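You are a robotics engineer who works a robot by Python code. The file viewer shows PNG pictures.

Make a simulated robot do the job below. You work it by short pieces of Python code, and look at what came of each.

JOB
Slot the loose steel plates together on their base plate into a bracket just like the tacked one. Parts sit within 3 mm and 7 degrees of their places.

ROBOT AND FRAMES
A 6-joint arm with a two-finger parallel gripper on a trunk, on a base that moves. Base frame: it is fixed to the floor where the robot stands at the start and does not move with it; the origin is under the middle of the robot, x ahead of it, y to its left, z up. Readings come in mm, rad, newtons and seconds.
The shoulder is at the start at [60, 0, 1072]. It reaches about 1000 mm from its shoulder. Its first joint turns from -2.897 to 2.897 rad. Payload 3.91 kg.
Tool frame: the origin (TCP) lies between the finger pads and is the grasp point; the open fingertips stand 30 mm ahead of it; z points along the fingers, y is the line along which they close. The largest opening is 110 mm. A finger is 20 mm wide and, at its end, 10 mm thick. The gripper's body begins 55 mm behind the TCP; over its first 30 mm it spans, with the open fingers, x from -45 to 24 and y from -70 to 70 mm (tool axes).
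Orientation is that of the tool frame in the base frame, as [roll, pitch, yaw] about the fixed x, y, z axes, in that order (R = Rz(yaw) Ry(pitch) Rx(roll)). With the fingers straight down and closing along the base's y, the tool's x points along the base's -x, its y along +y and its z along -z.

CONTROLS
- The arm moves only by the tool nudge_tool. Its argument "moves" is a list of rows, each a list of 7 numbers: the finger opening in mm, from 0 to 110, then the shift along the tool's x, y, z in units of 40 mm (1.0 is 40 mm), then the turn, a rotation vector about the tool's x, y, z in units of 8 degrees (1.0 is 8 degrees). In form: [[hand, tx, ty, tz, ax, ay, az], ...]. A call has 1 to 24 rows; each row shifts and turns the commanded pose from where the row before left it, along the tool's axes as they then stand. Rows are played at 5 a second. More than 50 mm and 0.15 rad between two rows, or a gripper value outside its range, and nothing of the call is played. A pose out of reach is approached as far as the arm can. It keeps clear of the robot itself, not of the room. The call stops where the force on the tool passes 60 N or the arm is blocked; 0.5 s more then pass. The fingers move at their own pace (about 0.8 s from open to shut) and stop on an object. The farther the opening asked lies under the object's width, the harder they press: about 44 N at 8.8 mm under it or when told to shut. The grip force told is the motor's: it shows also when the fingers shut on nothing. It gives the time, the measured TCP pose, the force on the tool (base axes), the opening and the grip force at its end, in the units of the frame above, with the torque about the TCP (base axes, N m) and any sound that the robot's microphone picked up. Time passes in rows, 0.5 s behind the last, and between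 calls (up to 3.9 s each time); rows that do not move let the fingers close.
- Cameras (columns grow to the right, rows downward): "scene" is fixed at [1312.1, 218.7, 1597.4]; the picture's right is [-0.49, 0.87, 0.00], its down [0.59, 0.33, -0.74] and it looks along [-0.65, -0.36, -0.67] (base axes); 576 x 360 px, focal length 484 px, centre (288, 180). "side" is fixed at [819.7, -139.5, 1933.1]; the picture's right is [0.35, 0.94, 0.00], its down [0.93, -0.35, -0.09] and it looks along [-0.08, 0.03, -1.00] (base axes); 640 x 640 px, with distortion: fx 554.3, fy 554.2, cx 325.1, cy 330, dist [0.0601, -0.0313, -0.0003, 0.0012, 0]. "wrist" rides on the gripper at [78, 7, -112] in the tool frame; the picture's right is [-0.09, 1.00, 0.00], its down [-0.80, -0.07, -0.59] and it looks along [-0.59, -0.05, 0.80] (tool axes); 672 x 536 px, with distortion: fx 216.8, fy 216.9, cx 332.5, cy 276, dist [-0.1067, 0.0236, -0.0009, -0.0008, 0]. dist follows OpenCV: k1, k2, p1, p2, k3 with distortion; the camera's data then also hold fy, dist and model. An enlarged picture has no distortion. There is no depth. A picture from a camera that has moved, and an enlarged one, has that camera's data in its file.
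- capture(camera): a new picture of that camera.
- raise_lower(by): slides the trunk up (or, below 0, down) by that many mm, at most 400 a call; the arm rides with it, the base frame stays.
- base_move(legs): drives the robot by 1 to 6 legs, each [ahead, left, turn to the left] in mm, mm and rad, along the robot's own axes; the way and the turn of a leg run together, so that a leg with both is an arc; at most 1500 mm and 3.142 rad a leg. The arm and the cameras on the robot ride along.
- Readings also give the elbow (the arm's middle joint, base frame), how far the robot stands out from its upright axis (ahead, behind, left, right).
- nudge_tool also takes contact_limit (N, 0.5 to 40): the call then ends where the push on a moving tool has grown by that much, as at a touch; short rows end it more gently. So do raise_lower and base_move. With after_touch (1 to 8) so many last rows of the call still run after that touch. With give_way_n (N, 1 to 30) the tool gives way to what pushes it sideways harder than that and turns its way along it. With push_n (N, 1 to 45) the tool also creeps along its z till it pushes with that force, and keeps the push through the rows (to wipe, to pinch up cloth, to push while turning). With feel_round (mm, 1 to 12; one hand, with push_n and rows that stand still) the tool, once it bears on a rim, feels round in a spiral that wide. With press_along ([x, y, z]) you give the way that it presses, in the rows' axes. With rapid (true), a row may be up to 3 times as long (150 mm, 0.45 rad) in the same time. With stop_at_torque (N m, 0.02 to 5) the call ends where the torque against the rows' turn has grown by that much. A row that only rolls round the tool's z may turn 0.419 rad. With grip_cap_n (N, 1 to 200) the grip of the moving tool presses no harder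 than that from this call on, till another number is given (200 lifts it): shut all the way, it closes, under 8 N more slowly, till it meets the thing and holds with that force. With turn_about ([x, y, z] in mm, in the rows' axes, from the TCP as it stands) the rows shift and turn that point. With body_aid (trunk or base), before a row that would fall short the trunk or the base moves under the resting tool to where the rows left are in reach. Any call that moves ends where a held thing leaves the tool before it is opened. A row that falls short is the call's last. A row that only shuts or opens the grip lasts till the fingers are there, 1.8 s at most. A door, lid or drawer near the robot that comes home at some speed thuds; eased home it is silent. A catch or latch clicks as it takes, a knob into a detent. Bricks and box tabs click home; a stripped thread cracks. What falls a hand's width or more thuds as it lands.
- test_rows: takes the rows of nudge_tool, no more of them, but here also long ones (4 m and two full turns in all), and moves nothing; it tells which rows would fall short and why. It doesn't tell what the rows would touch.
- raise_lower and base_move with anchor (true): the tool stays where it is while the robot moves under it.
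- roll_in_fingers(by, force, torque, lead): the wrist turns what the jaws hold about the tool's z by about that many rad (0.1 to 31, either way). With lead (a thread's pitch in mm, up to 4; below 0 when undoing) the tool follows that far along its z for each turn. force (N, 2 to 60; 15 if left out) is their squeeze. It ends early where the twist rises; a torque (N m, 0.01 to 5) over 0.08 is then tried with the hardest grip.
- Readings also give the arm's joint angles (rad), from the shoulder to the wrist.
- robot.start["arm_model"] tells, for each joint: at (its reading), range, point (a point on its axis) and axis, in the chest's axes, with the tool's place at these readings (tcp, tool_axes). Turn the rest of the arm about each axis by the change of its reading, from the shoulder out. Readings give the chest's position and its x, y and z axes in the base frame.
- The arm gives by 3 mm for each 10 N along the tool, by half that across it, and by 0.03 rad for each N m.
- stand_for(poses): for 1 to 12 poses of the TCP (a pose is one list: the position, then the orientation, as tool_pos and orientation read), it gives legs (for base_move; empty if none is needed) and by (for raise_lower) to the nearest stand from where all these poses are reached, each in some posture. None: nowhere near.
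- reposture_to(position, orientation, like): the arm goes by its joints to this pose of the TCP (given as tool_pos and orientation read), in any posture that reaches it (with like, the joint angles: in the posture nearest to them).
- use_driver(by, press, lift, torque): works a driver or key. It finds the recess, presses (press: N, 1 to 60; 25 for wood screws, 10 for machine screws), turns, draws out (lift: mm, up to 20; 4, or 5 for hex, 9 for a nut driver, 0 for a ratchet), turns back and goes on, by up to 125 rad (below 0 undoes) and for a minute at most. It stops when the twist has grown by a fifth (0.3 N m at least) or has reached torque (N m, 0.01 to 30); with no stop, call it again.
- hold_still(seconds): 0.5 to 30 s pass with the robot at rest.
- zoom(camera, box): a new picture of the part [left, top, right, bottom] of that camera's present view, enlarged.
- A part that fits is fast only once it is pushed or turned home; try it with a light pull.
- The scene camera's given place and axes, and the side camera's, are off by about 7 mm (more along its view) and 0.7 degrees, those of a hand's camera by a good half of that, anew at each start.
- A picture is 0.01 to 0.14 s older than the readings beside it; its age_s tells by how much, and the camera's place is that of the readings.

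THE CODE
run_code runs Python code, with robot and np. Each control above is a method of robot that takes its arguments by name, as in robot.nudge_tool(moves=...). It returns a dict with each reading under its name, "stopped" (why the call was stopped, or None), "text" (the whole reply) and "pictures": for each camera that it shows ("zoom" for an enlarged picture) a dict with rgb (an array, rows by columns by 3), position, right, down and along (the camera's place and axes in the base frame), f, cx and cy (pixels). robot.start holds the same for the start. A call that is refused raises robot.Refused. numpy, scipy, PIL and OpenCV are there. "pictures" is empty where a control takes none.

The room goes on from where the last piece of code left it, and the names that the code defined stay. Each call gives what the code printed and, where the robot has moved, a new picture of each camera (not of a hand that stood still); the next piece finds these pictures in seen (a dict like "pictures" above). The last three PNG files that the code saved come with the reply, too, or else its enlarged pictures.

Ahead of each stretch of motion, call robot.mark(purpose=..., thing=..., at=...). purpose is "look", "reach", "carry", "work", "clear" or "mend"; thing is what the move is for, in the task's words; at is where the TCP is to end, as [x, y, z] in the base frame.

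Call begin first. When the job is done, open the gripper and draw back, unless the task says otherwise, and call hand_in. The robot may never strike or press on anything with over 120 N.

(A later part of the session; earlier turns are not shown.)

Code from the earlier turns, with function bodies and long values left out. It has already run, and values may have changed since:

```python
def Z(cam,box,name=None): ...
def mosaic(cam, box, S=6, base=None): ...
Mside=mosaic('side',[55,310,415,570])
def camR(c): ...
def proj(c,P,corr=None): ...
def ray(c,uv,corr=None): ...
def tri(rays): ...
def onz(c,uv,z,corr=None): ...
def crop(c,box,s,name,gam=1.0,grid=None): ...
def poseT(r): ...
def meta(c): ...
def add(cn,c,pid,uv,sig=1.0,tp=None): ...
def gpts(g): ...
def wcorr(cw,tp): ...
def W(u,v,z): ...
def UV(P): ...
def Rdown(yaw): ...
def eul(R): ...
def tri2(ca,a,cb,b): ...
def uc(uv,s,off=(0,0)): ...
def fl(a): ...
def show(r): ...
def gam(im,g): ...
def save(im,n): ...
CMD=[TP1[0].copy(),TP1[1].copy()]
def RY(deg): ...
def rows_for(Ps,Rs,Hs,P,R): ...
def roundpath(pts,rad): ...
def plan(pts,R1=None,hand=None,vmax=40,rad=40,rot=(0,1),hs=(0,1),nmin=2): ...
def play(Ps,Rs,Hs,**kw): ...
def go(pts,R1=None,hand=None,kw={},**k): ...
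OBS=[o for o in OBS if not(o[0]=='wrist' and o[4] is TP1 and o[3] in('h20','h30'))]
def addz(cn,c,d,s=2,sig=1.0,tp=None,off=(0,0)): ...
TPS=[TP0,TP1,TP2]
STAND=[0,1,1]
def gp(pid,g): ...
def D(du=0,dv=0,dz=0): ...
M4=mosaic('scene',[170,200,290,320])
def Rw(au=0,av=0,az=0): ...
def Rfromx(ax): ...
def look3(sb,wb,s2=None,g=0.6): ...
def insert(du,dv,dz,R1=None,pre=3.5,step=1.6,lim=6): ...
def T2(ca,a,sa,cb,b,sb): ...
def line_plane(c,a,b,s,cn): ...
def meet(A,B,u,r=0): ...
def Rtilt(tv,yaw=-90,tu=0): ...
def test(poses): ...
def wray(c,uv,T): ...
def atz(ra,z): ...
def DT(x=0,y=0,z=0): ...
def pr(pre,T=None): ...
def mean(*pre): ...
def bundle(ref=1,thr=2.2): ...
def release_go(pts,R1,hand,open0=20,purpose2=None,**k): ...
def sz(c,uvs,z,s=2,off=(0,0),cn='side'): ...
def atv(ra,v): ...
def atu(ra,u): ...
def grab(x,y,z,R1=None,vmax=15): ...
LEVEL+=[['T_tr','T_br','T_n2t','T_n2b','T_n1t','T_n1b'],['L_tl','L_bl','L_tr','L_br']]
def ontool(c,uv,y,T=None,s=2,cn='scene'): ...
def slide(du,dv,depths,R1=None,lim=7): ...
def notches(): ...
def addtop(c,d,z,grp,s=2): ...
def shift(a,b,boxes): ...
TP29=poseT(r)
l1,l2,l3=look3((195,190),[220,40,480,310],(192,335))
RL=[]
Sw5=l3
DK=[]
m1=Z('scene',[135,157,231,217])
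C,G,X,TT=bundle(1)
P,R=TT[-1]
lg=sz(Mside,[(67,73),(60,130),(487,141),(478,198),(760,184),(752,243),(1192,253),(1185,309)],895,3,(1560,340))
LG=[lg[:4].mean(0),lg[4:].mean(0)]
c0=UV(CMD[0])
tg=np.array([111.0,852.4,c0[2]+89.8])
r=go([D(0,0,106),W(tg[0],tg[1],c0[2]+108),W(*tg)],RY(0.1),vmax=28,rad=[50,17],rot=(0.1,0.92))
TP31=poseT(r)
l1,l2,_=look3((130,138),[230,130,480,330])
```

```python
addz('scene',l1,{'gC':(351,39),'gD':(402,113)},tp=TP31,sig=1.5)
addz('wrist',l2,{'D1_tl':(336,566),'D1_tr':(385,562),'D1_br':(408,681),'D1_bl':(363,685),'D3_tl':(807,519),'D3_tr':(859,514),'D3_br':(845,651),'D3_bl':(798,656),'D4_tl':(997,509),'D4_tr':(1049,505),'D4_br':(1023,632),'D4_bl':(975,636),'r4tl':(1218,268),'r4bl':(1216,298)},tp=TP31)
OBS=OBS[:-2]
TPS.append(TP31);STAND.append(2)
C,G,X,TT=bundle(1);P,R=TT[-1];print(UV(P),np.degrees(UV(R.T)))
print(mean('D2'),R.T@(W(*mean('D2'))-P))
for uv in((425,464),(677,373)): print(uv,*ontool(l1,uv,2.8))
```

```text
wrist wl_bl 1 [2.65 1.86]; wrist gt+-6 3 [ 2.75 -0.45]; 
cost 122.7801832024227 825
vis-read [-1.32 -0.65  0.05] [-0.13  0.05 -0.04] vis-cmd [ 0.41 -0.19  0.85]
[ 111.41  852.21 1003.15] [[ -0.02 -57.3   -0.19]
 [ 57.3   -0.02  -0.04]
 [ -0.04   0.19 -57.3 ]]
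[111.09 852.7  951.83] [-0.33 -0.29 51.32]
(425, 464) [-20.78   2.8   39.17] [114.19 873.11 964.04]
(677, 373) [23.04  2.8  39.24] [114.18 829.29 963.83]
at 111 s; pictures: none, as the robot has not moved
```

```python
r=insert(-0.3,1.35,-13.0,Rw(0.15,0,0.2)@CMD[1],pre=2.8,step=1.4,lim=5);TP32=poseT(r)
l1,l2,_=look3((130,141),[230,130,480,330])
```

```text
t 112.9 stop None | uvz [111.29 854.59 991.6 ] yaw 0.57 tilt(u,v) deg [-0.09  0.12] | F [-0.29  0.51  4.8 ] T [0.11 0.02 0.02] open 5.8 grip 43.8 trunk [-539.0, 1.0]
   joints allow a turn about the tool's z of [3.142, -2.793]
   meas-cmd [0.59 0.84 2.3 ] [-0.27 -0.09  0.27] 10 rows
at 113 s; pictures: scene, wrist, side, a.png, b.png
```

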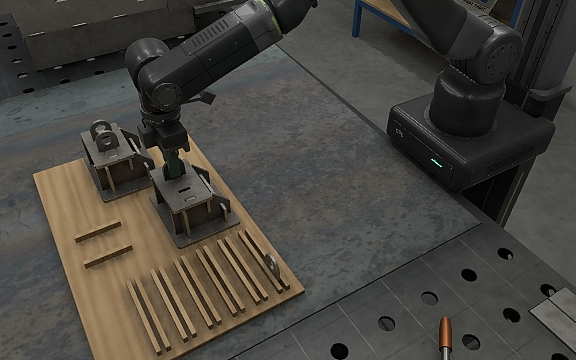

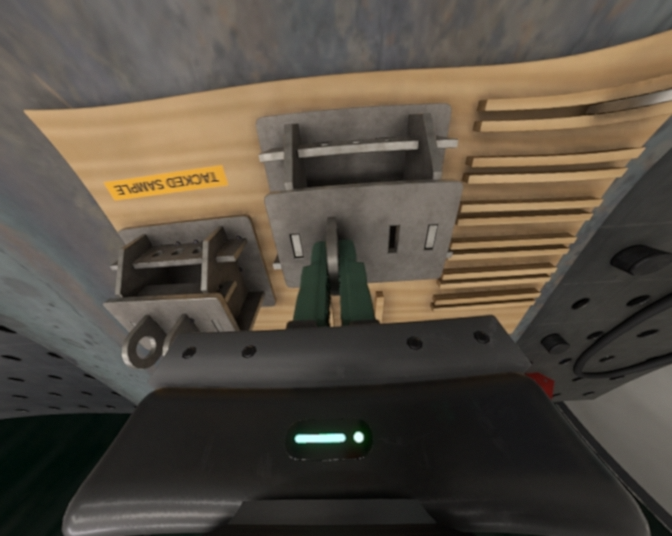

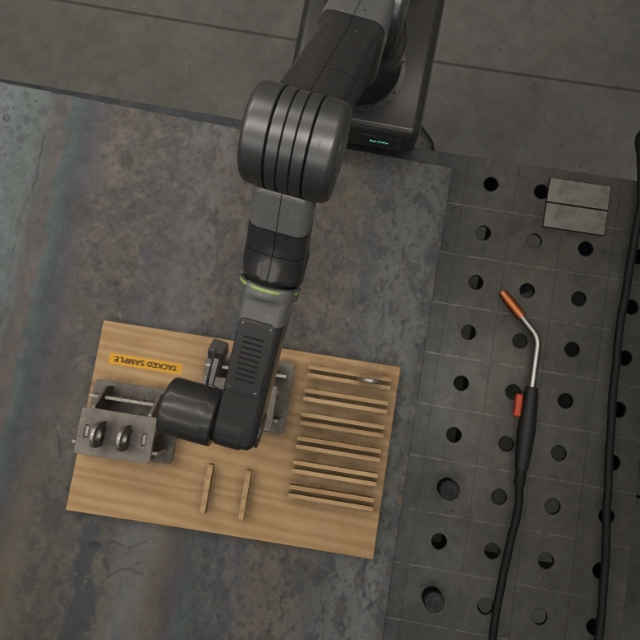

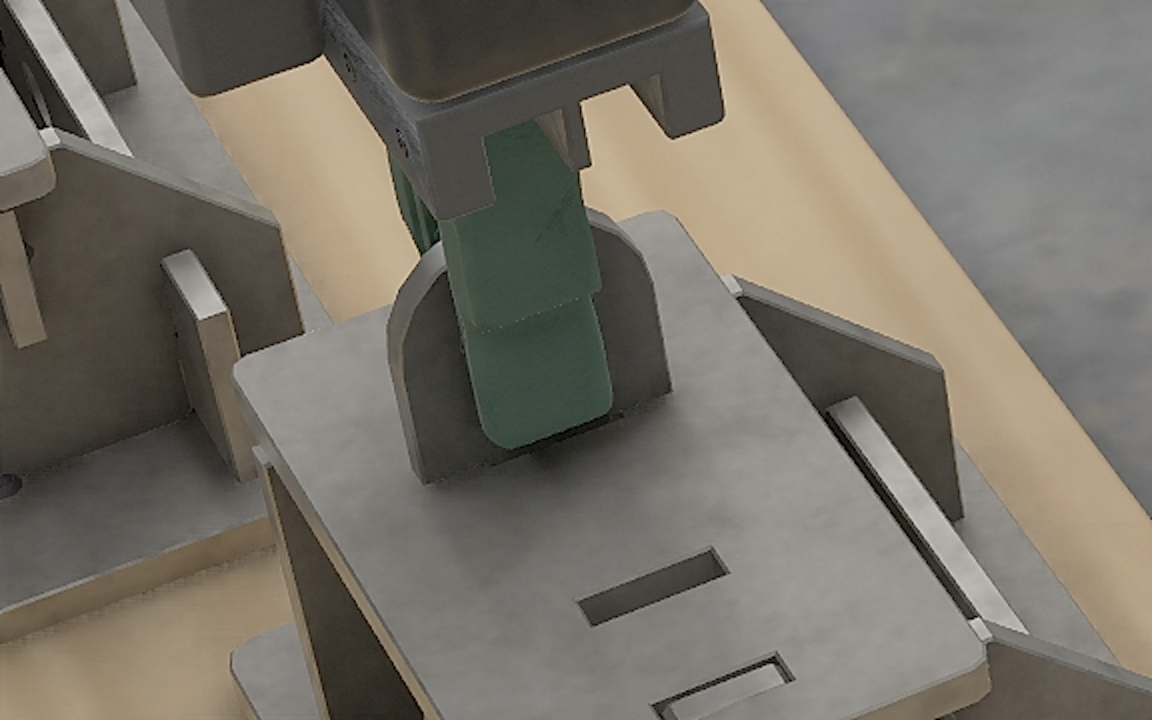

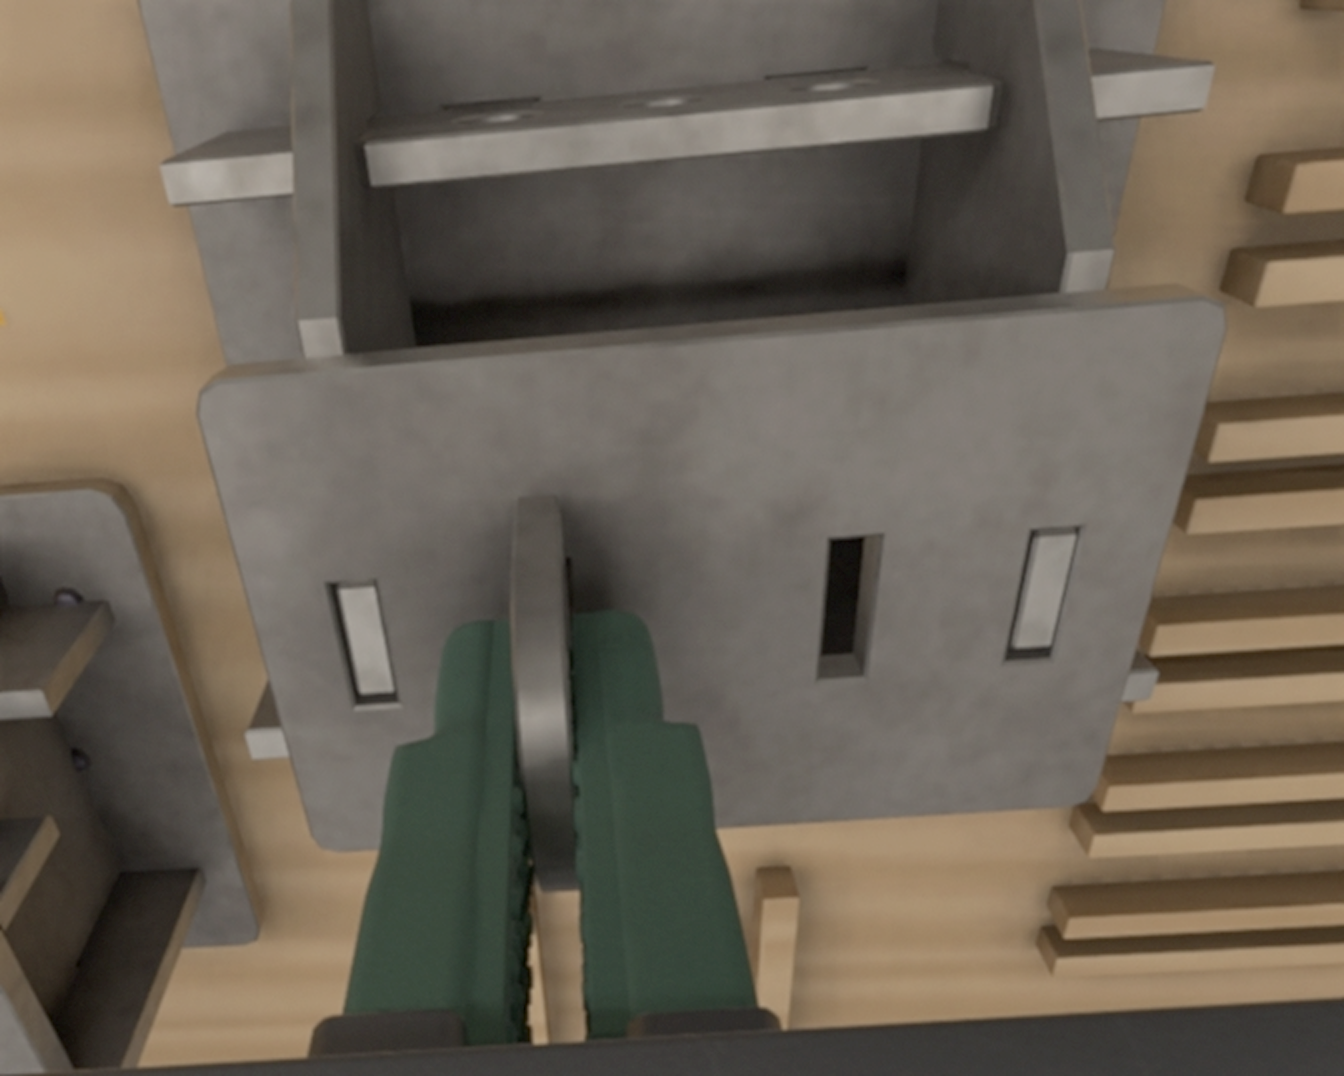

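```python
robot.mark(purpose='reach',thing='second lug',at=fl(W(LG[1][0],LG[1][1],912)))
r=release_go([D(0,0,68),W(LG[1][0]-0.8,777.2,1020),W(LG[1][0]-0.8,777.2,960)],RY(-90.2),20,20,vmax=36,rad=[22,45],rot=(0.16,0.95));TP33=poseT(r)
l1,l2,l3=look3((215,212),[220,110,480,320],(192,335))
crop(l3,[0,0,640,640],2,'c.png',0.8)
```

```text
t 118.9 stop None | uvz [363.89 777.15 959.3 ] yaw -90.19 tilt(u,v) deg [-0.11  0.03] | F [ 0.79 -0.22  0.1 ] T [ 0.01  0.03 -0.07] open 19.8 grip 0.0 trunk [-539.0, 1.0]
   joints allow a turn about the tool's z of [1.047, -4.887]
   meas-cmd [ 2.86 -0.05 -0.7 ] [-0.03 -0.11  0.01] 21 rows
at 119 s; pictures: scene, wrist, side, a.png, b.png, c.png
```

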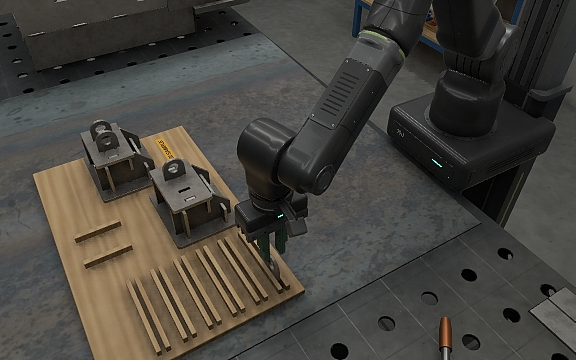

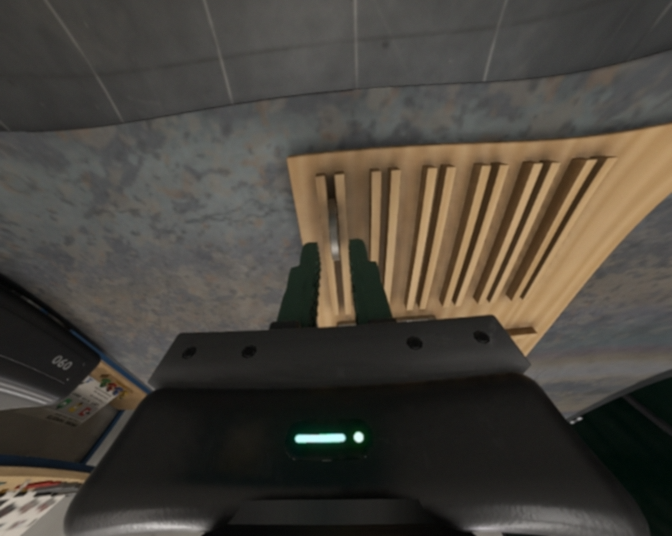

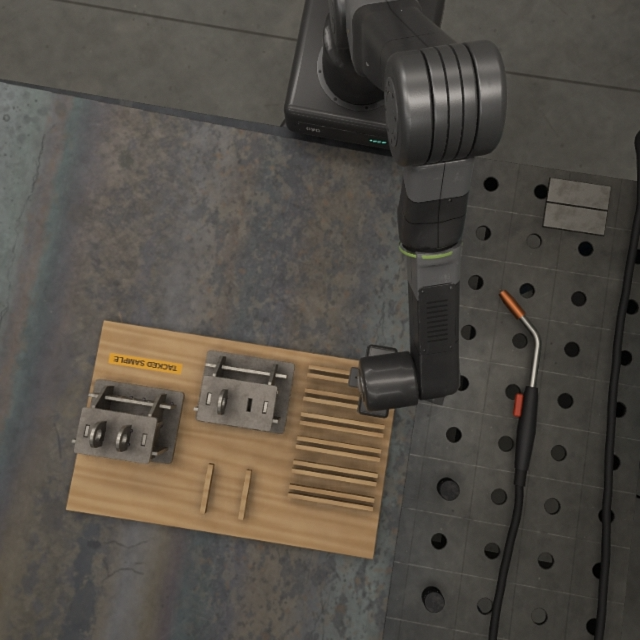

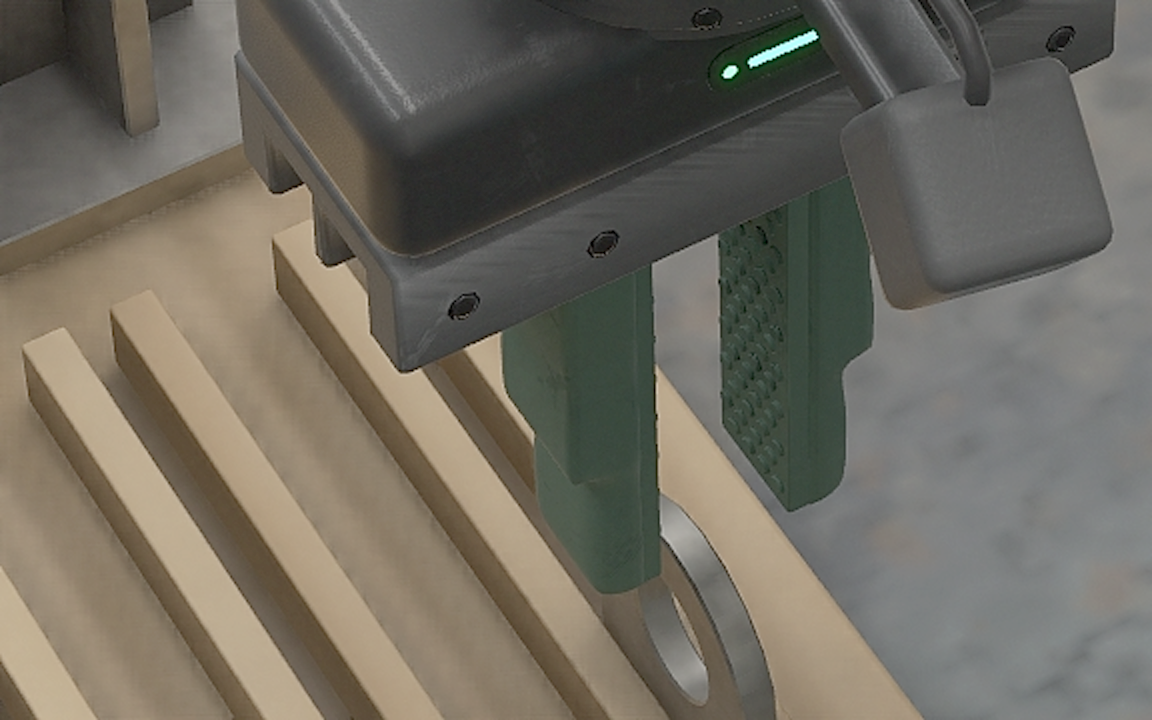

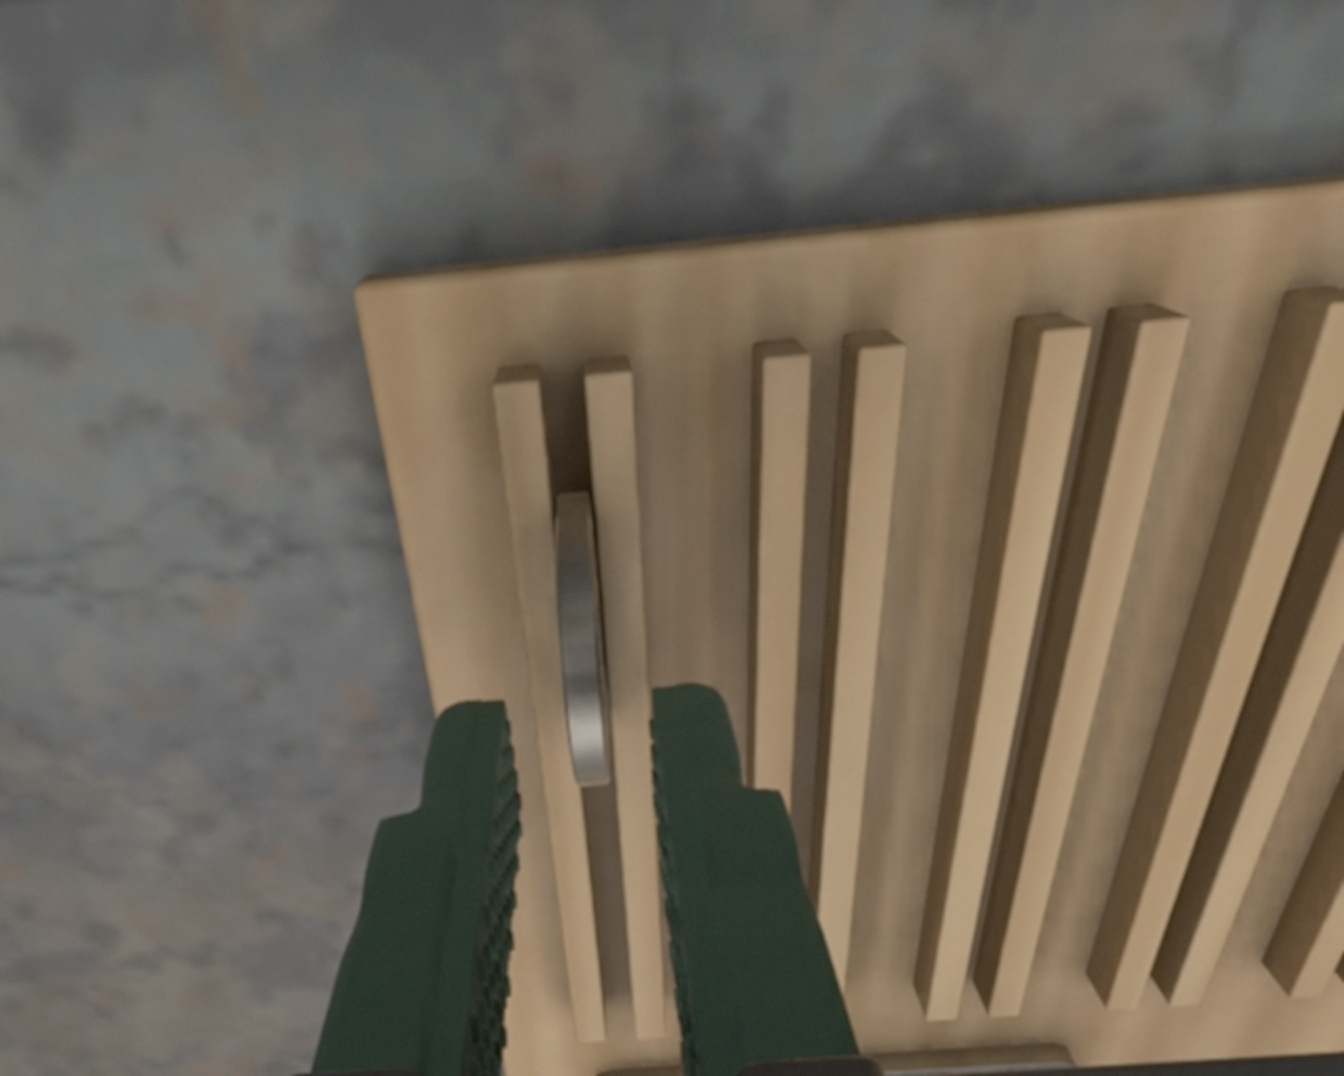

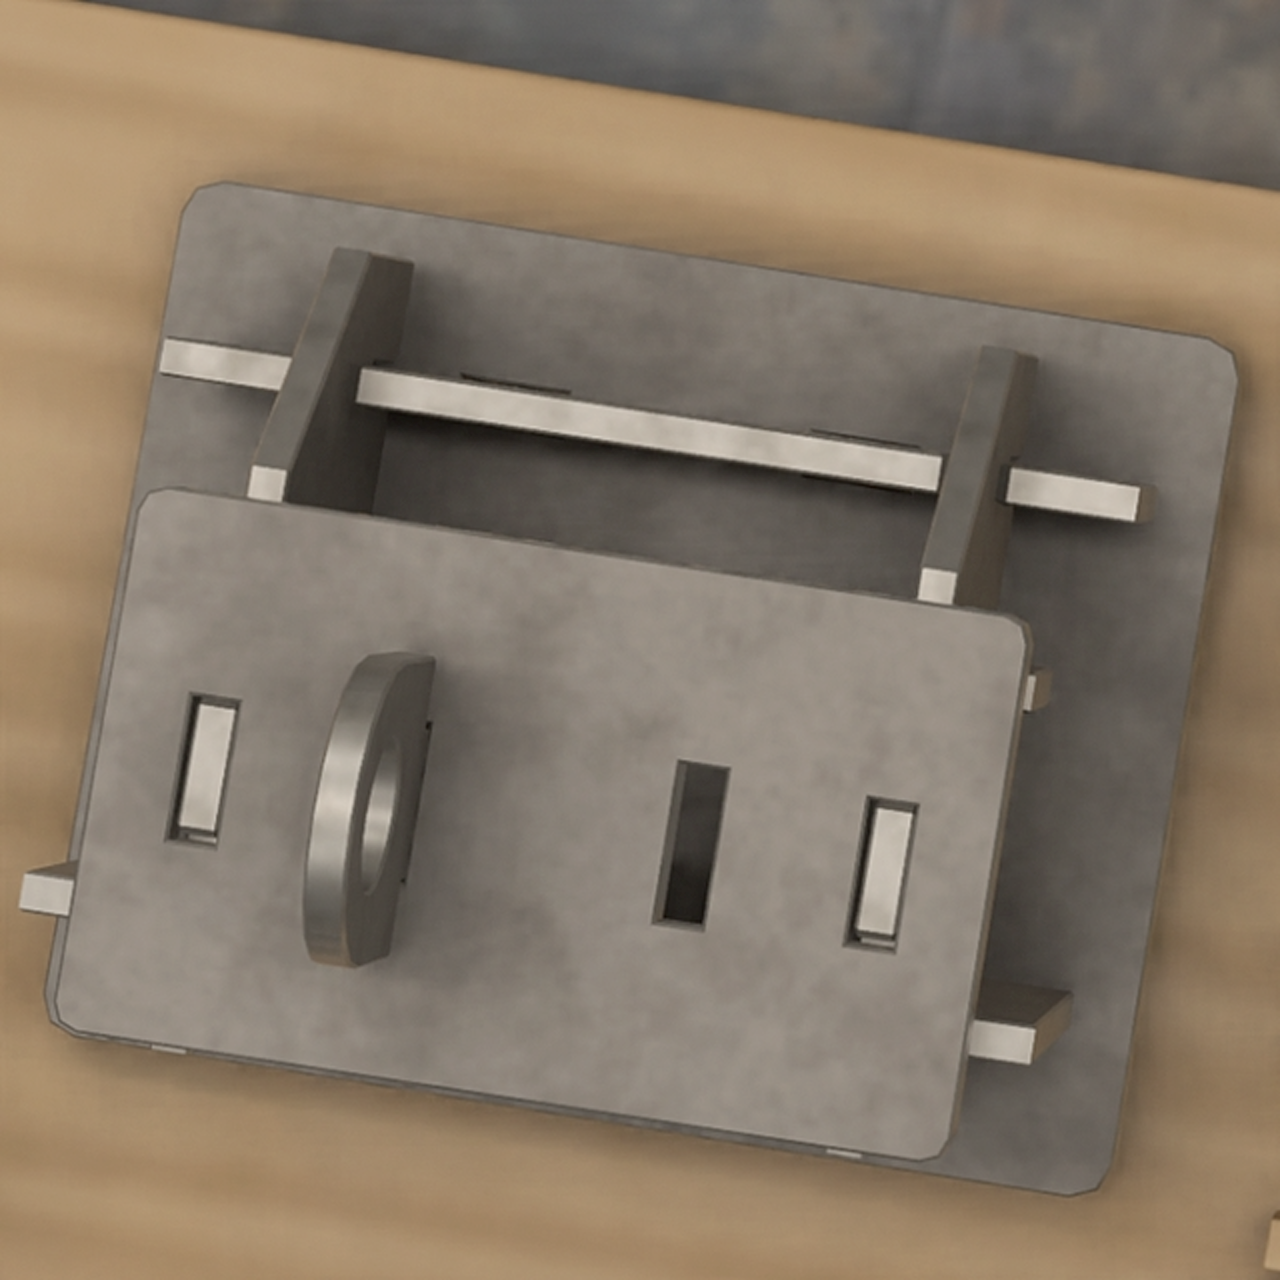

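```python
addz('scene',l1,{'gH':(464,306),'gG':(603,244),'gE':(1060.5,40),'gt++19.9':(660,574),'gt+-19.9':(790,513)},tp=TP33)
addz('wrist',l2,{'r1t':(494,384),'r1b':(541,379),'r2t':(586,376),'r2b':(632,371),'r3t':(764,359),'r3b':(810,353),'r4t':(859,349),'r4b':(905,344),'brd2':(355,290)},tp=TP33)
TPS.append(TP33);STAND.append(2)
C,G,X,TT=bundle(1);P,R=TT[-1];print(UV(P),np.degrees(UV(R.T)))
o=R.T@(W(*LG[1])-P);print(o)
assert np.abs(o[:2]).max()<4 and abs(o[2]-65)<2.5
r=grab(o[0],o[1],o[2]-17.6);TP34=poseT(r)
assert 4<r['opening']<8 and np.linalg.norm(r['contact_force'])<8
c0=UV(CMD[0]);print(c0)
tg=np.array([154.8,852.8,c0[2]+89.8])
robot.mark(purpose='carry',thing='second lug into the last slot of the top plate',at=fl(W(tg[0],tg[1],c0[2]+78)))
r=go([D(0,0,104),W(tg[0],tg[1],c0[2]+108),W(*tg)],RY(0.3),vmax=28,rad=[60,17],rot=(0.1,0.92));TP35=poseT(r)
l1,l2,_=look3((138,148),[200,130,450,330])
```

```text
wrist wl_bl 1 [2.66 1.85]; wrist gt+-6 3 [ 2.77 -0.54]; 
cost 129.31560662496105 853
vis-read [-1.25 -0.89  0.2 ] [-0.01 -0.12 -0.12] vis-cmd [ 1.61 -0.94 -0.5 ]
[362.63 776.26 959.5 ] [[ 57.29   0.31  -0.24]
 [ -0.31  57.29   0.04]
 [ -0.24   0.04 -57.3 ]]
[-0.54  0.52 64.51]
t 121.0 stop None | uvz [361.95 776.98 911.4 ] yaw -90.19 tilt(u,v) deg [-0.23 -0.03] | F [-0.62  0.93  0.9 ] T [-0.02 -0.03  0.  ] open 5.9 grip 43.7 trunk [-539.0, 1.0]
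   mean force [0.0, 0.08, -0.14]
   joints allow a turn about the tool's z of [1.047, -4.887]
   meas-cmd [ 1.46 -0.75 -1.69] [ 0.03 -0.23  0.01] 8 rows
[360.49 777.72 913.09]
t 125.4 stop None | uvz [ 155.84  850.88 1002.8 ] yaw 0.51 tilt(u,v) deg [ 0.03 -0.06] | F [-0.17  0.1  -1.7 ] T [ 0.01  0.02 -0.01] open 5.9 grip 44.3 trunk [-539.0, 1.0]
   joints allow a turn about the tool's z of [2.967, -2.793]
   meas-cmd [ 1.04 -1.92 -0.09] [0.06 0.03 0.21] 18 rows
at 125 s; pictures: scene, wrist, side, a.png, b.png
```

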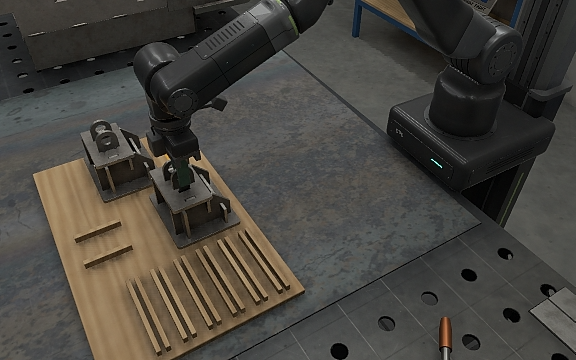

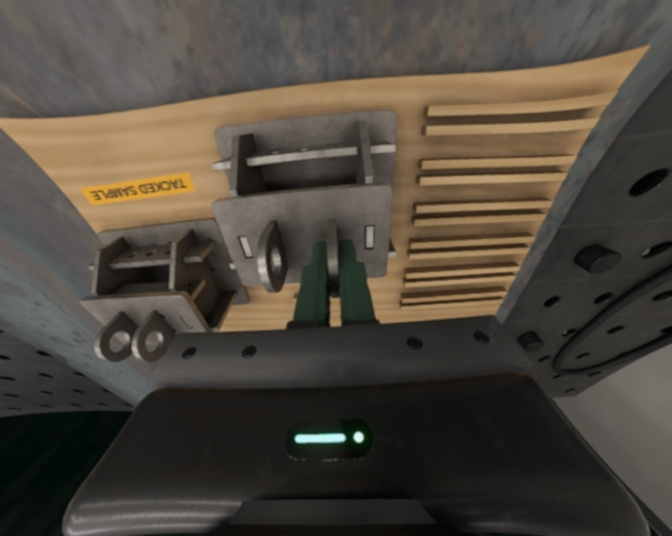

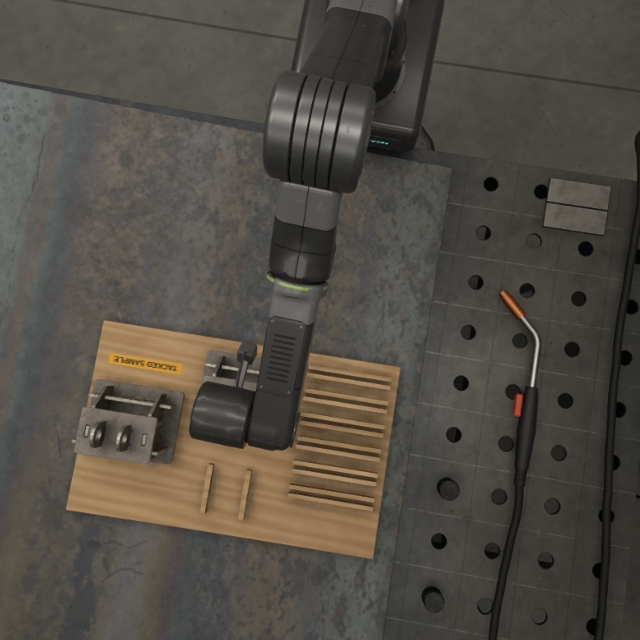

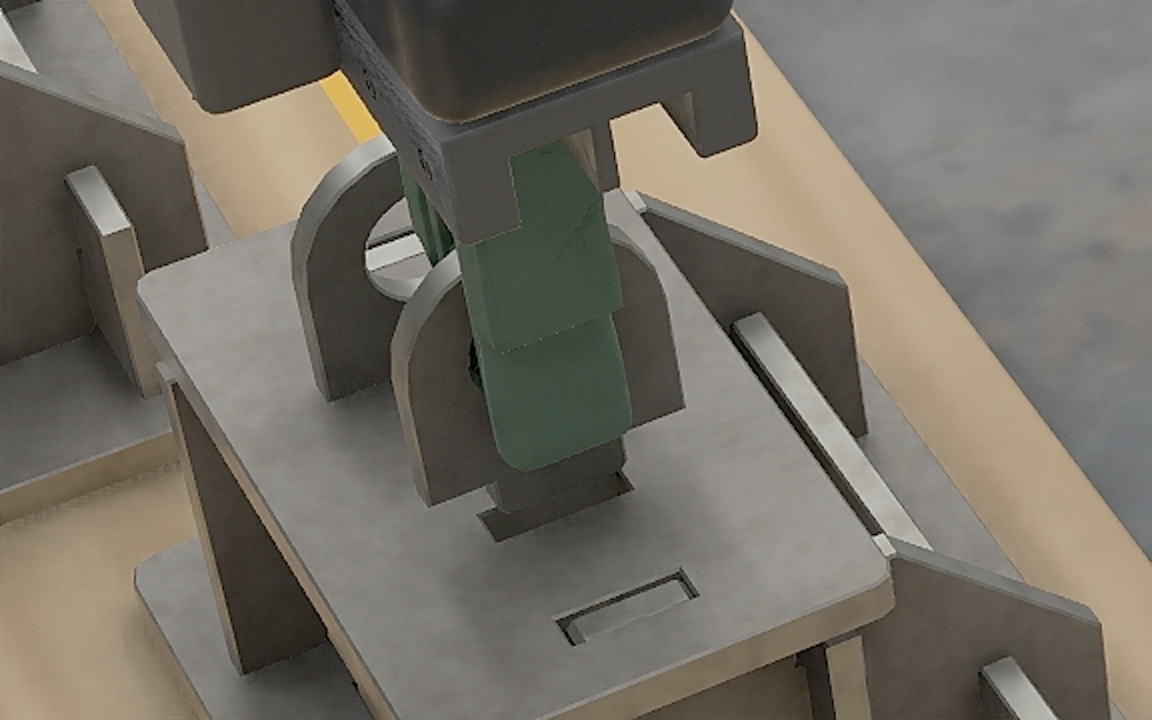

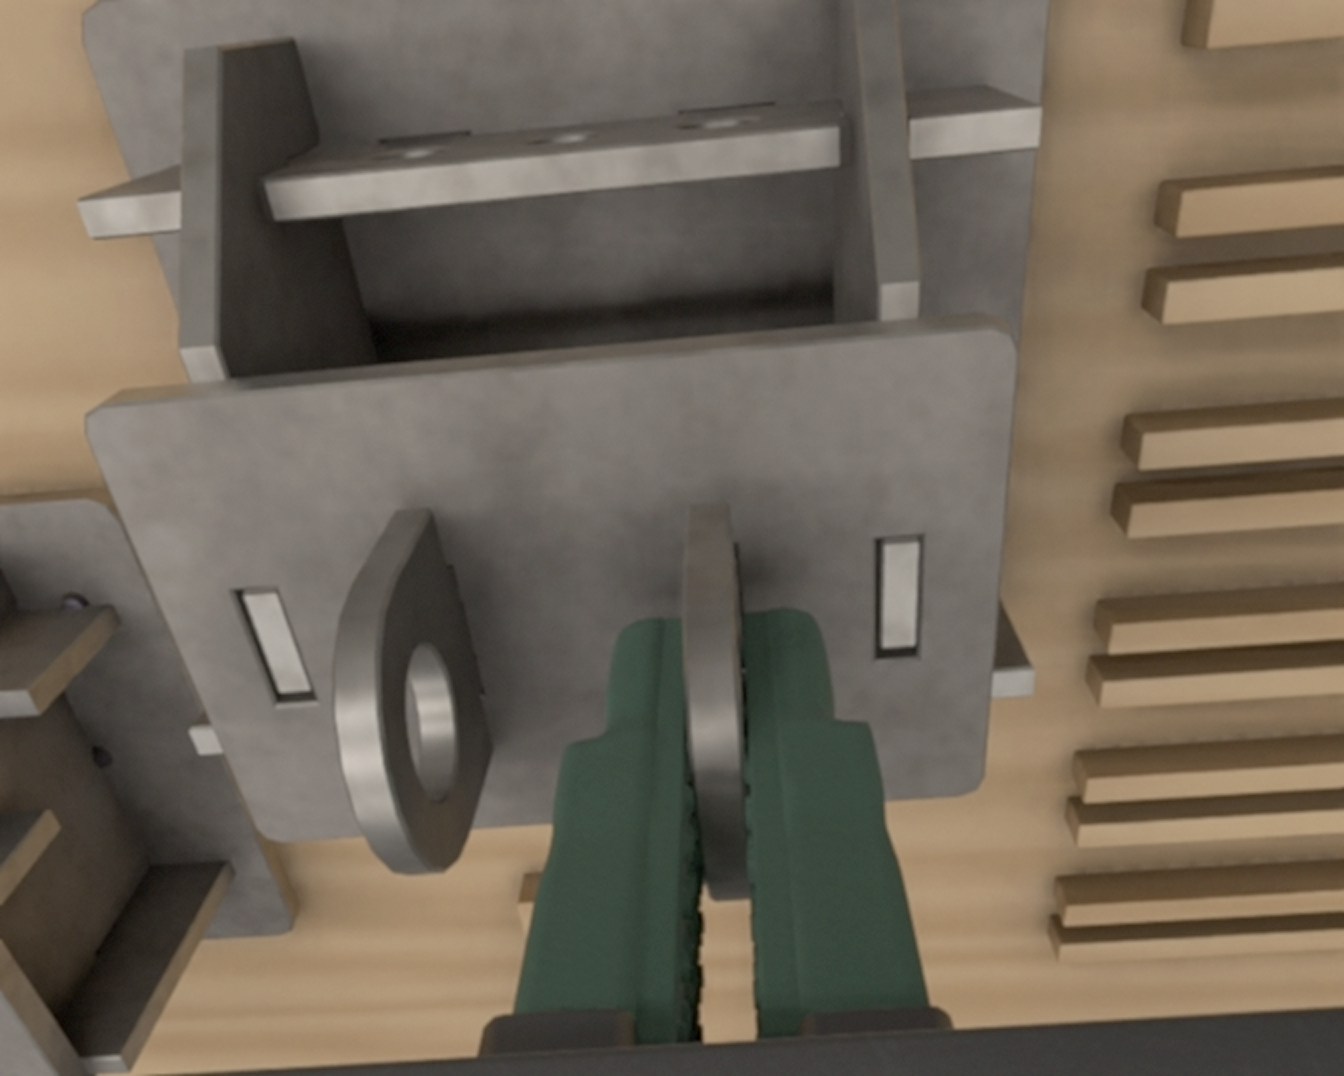

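```python
addz('scene',l1,{'gC':(372,87),'gD':(426,165)},tp=TP35,sig=1.5)
addz('wrist',l2,{'D1_tl':(229,591),'D1_tr':(277,587),'D1_br':(319,703),'D1_bl':(276,706),'D4_tl':(875,537),'D4_tr':(926,533),'D4_br':(921,658),'D4_bl':(873,662),'r4tl':(1165,284),'r4bl':(1161,325)},tp=TP35)
TPS.append(TP35);STAND.append(2)
C,G,X,TT=bundle(1);P,R=TT[-1];print(UV(P),np.degrees(UV(R.T)))
so=R.T@(W(*mean('D3'))-P);q=np.array([ontool(l1,uv,2.8)[0] for uv in((430,506),(686,407))]);print(so,q)
e=UV(R@np.array([so[0]-q[:,0].mean(),so[1],so[2]-q[:,2].mean()]));print(e)
assert np.abs(e[:2]).max()<2.5 and -14<e[2]<-9
r=insert(e[0],e[1],e[2]-0.7,pre=2.5,step=1.4,lim=5);TP36=poseT(r)
l1,l2,_=look3((138,151),[200,130,450,330])
```

```text
wrist wl_bl 1 [2.66 1.84]; wrist gt+-6 3 [ 2.78 -0.55]; 
cost 133.58333500231754 877
vis-read [-0.57  0.55 -0.3 ] [-0.01  0.01 -0.09] vis-cmd [ 0.47 -1.37 -0.39]
[ 155.27  851.43 1002.5 ] [[ -0.43 -57.29   0.04]
 [ 57.29  -0.43   0.05]
 [  0.05  -0.04 -57.3 ]]
[-1.08 -0.35 50.7 ] [[-21.85   2.8   38.61]
 [ 21.88   2.8   38.56]]
[ -0.33   1.1  -12.11]
t 127.7 stop None | uvz [155.81 853.08 990.8 ] yaw 0.34 tilt(u,v) deg [-0.09 -0.11] | F [ 0.79 -1.25  1.8 ] T [-0.   -0.01  0.02] open 5.9 grip 43.7 trunk [-539.0, 1.0]
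   joints allow a turn about the tool's z of [2.967, -2.793]
   meas-cmd [ 1.35 -0.82  0.72] [ 0.11 -0.09  0.04] 10 rows
at 128 s; pictures: scene, wrist, side, a.png, b.png
```

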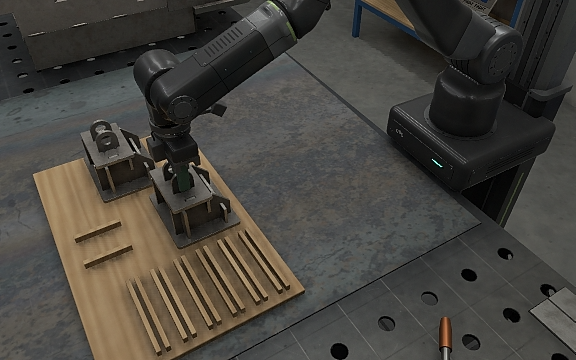

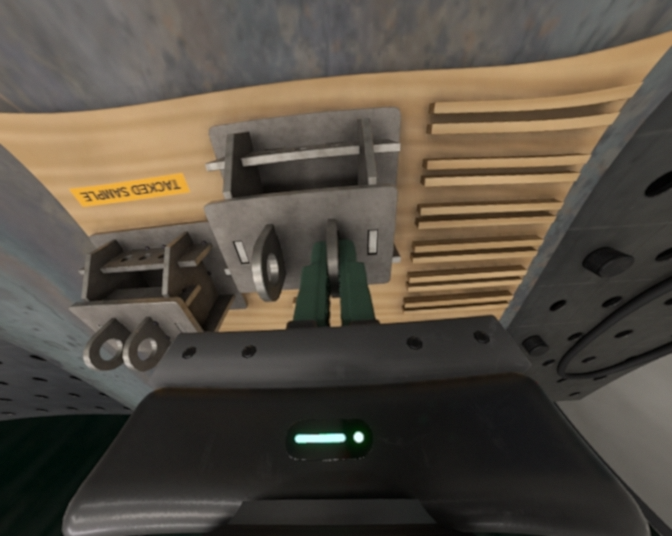

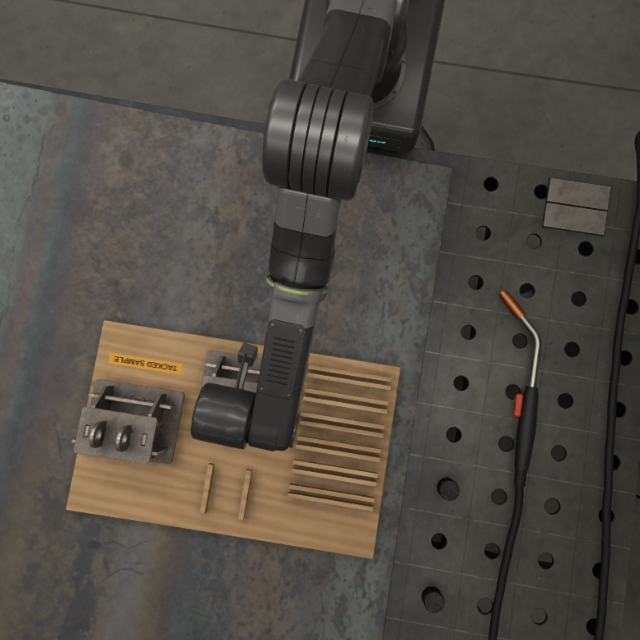

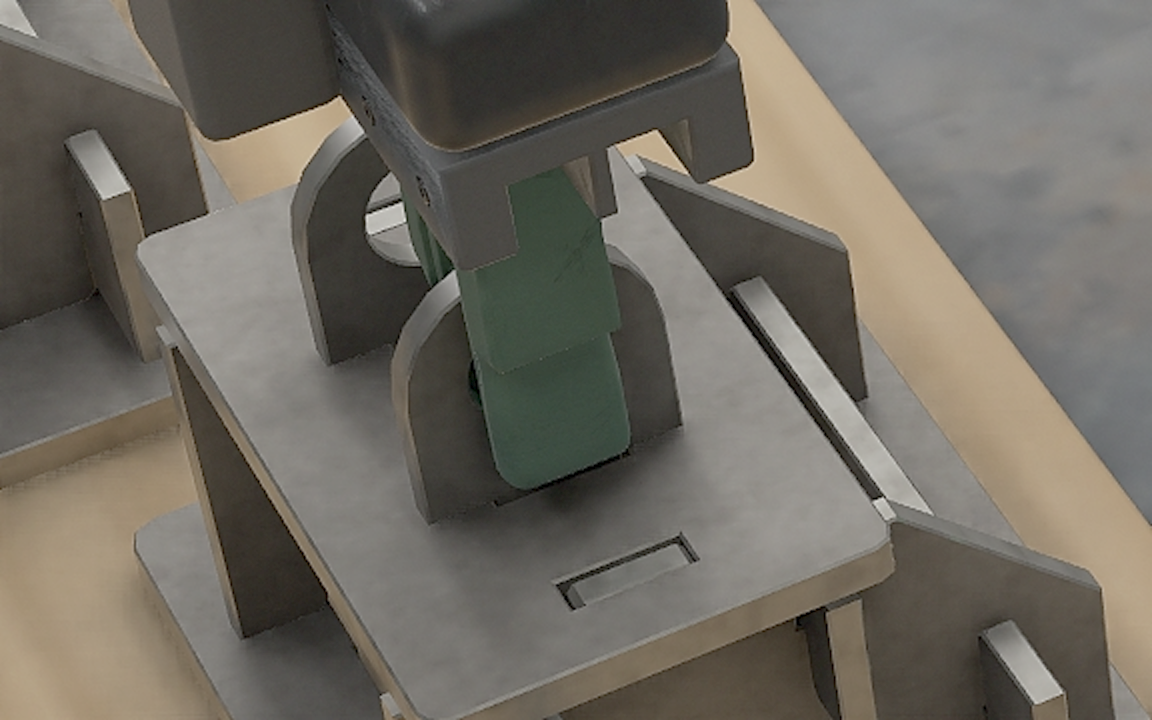

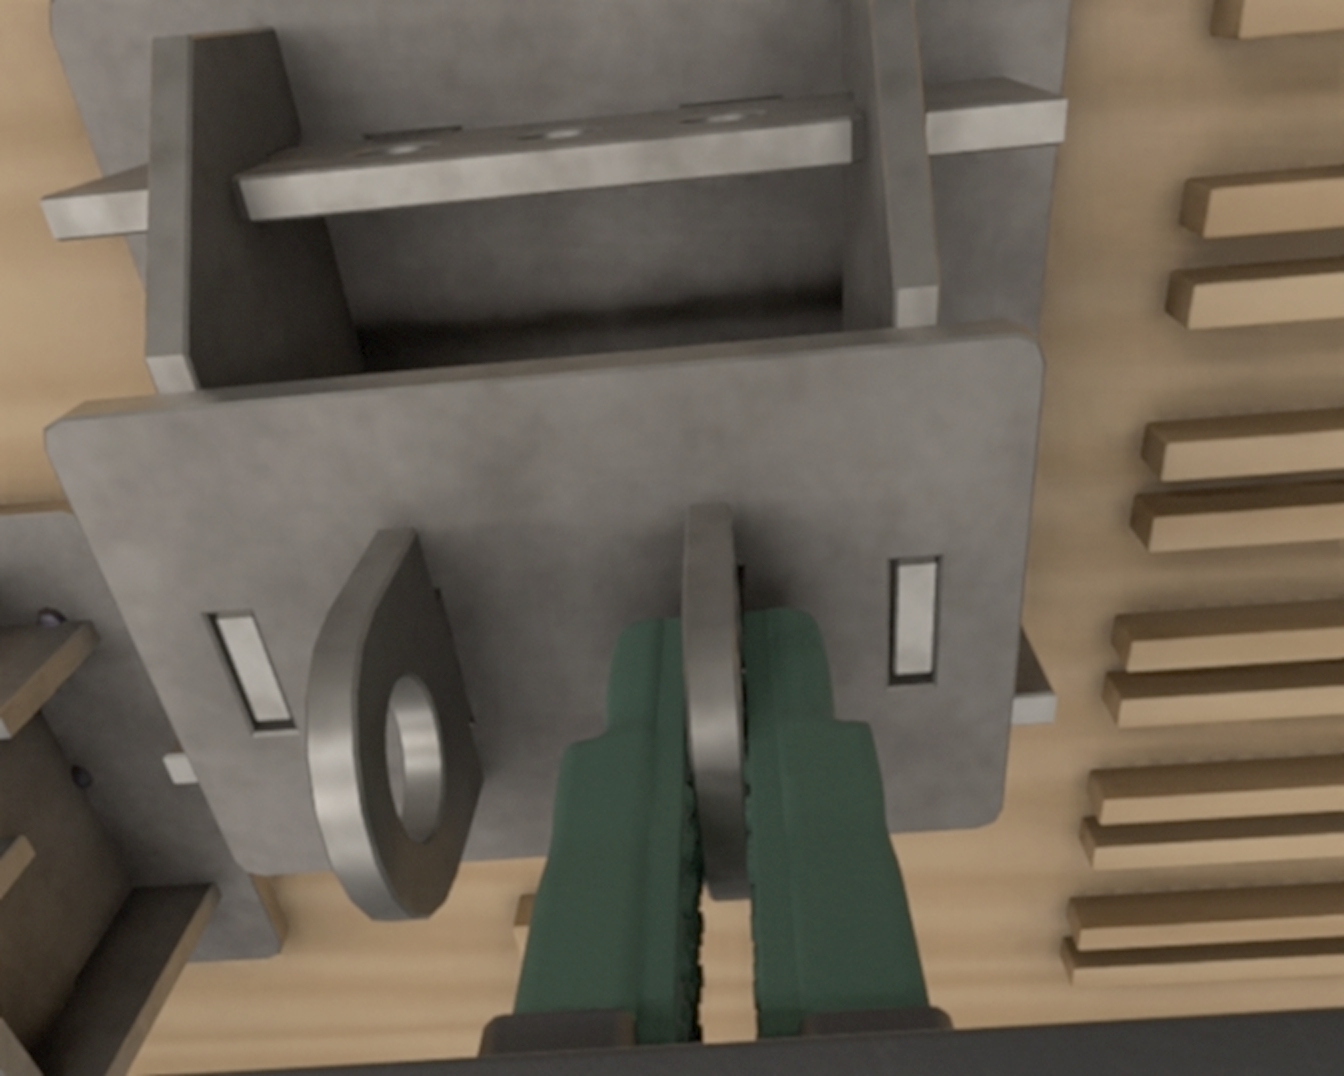

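```python
robot.mark(purpose='clear',thing='finished bracket',at=fl(W(290,670,1110)))
r=release_go([D(0,0,88),W(290,670,1110)],RY(0),100,20,vmax=36,rad=40,hs=(0.3,0.9))
f1=Z('scene',[135,150,245,250]);crop(f1,[0,0,576,360],2,'a.png',0.65)
MF=mosaic('scene',[70,110,250,255]);save(gam(MF['rgb'],0.7),'a.png')
f3=Z('side',[192,335,298,441]);crop(f3,[0,0,640,640],2,'c.png',0.8)
f2=Z('wrist',[90,190,310,340]);crop(f2,[0,0,672,538],1.6,'b.png',0.7)
```

```text
t 131.6 stop None | uvz [ 290.62  668.88 1108.6 ] yaw 0.34 tilt(u,v) deg [ 0.03 -0.17] | F [0.39 0.7  0.6 ] T [ 0.02 -0.04  0.  ] open 100.1 grip 0.2 trunk [-539.0, 1.0]
   joints allow a turn about the tool's z of [2.793, -3.142]
   meas-cmd [ 0.62 -1.12 -1.4 ] [0.17 0.03 0.34] 14 rows
at 132 s; pictures: scene, wrist, side, a.png, c.png, b.png
```

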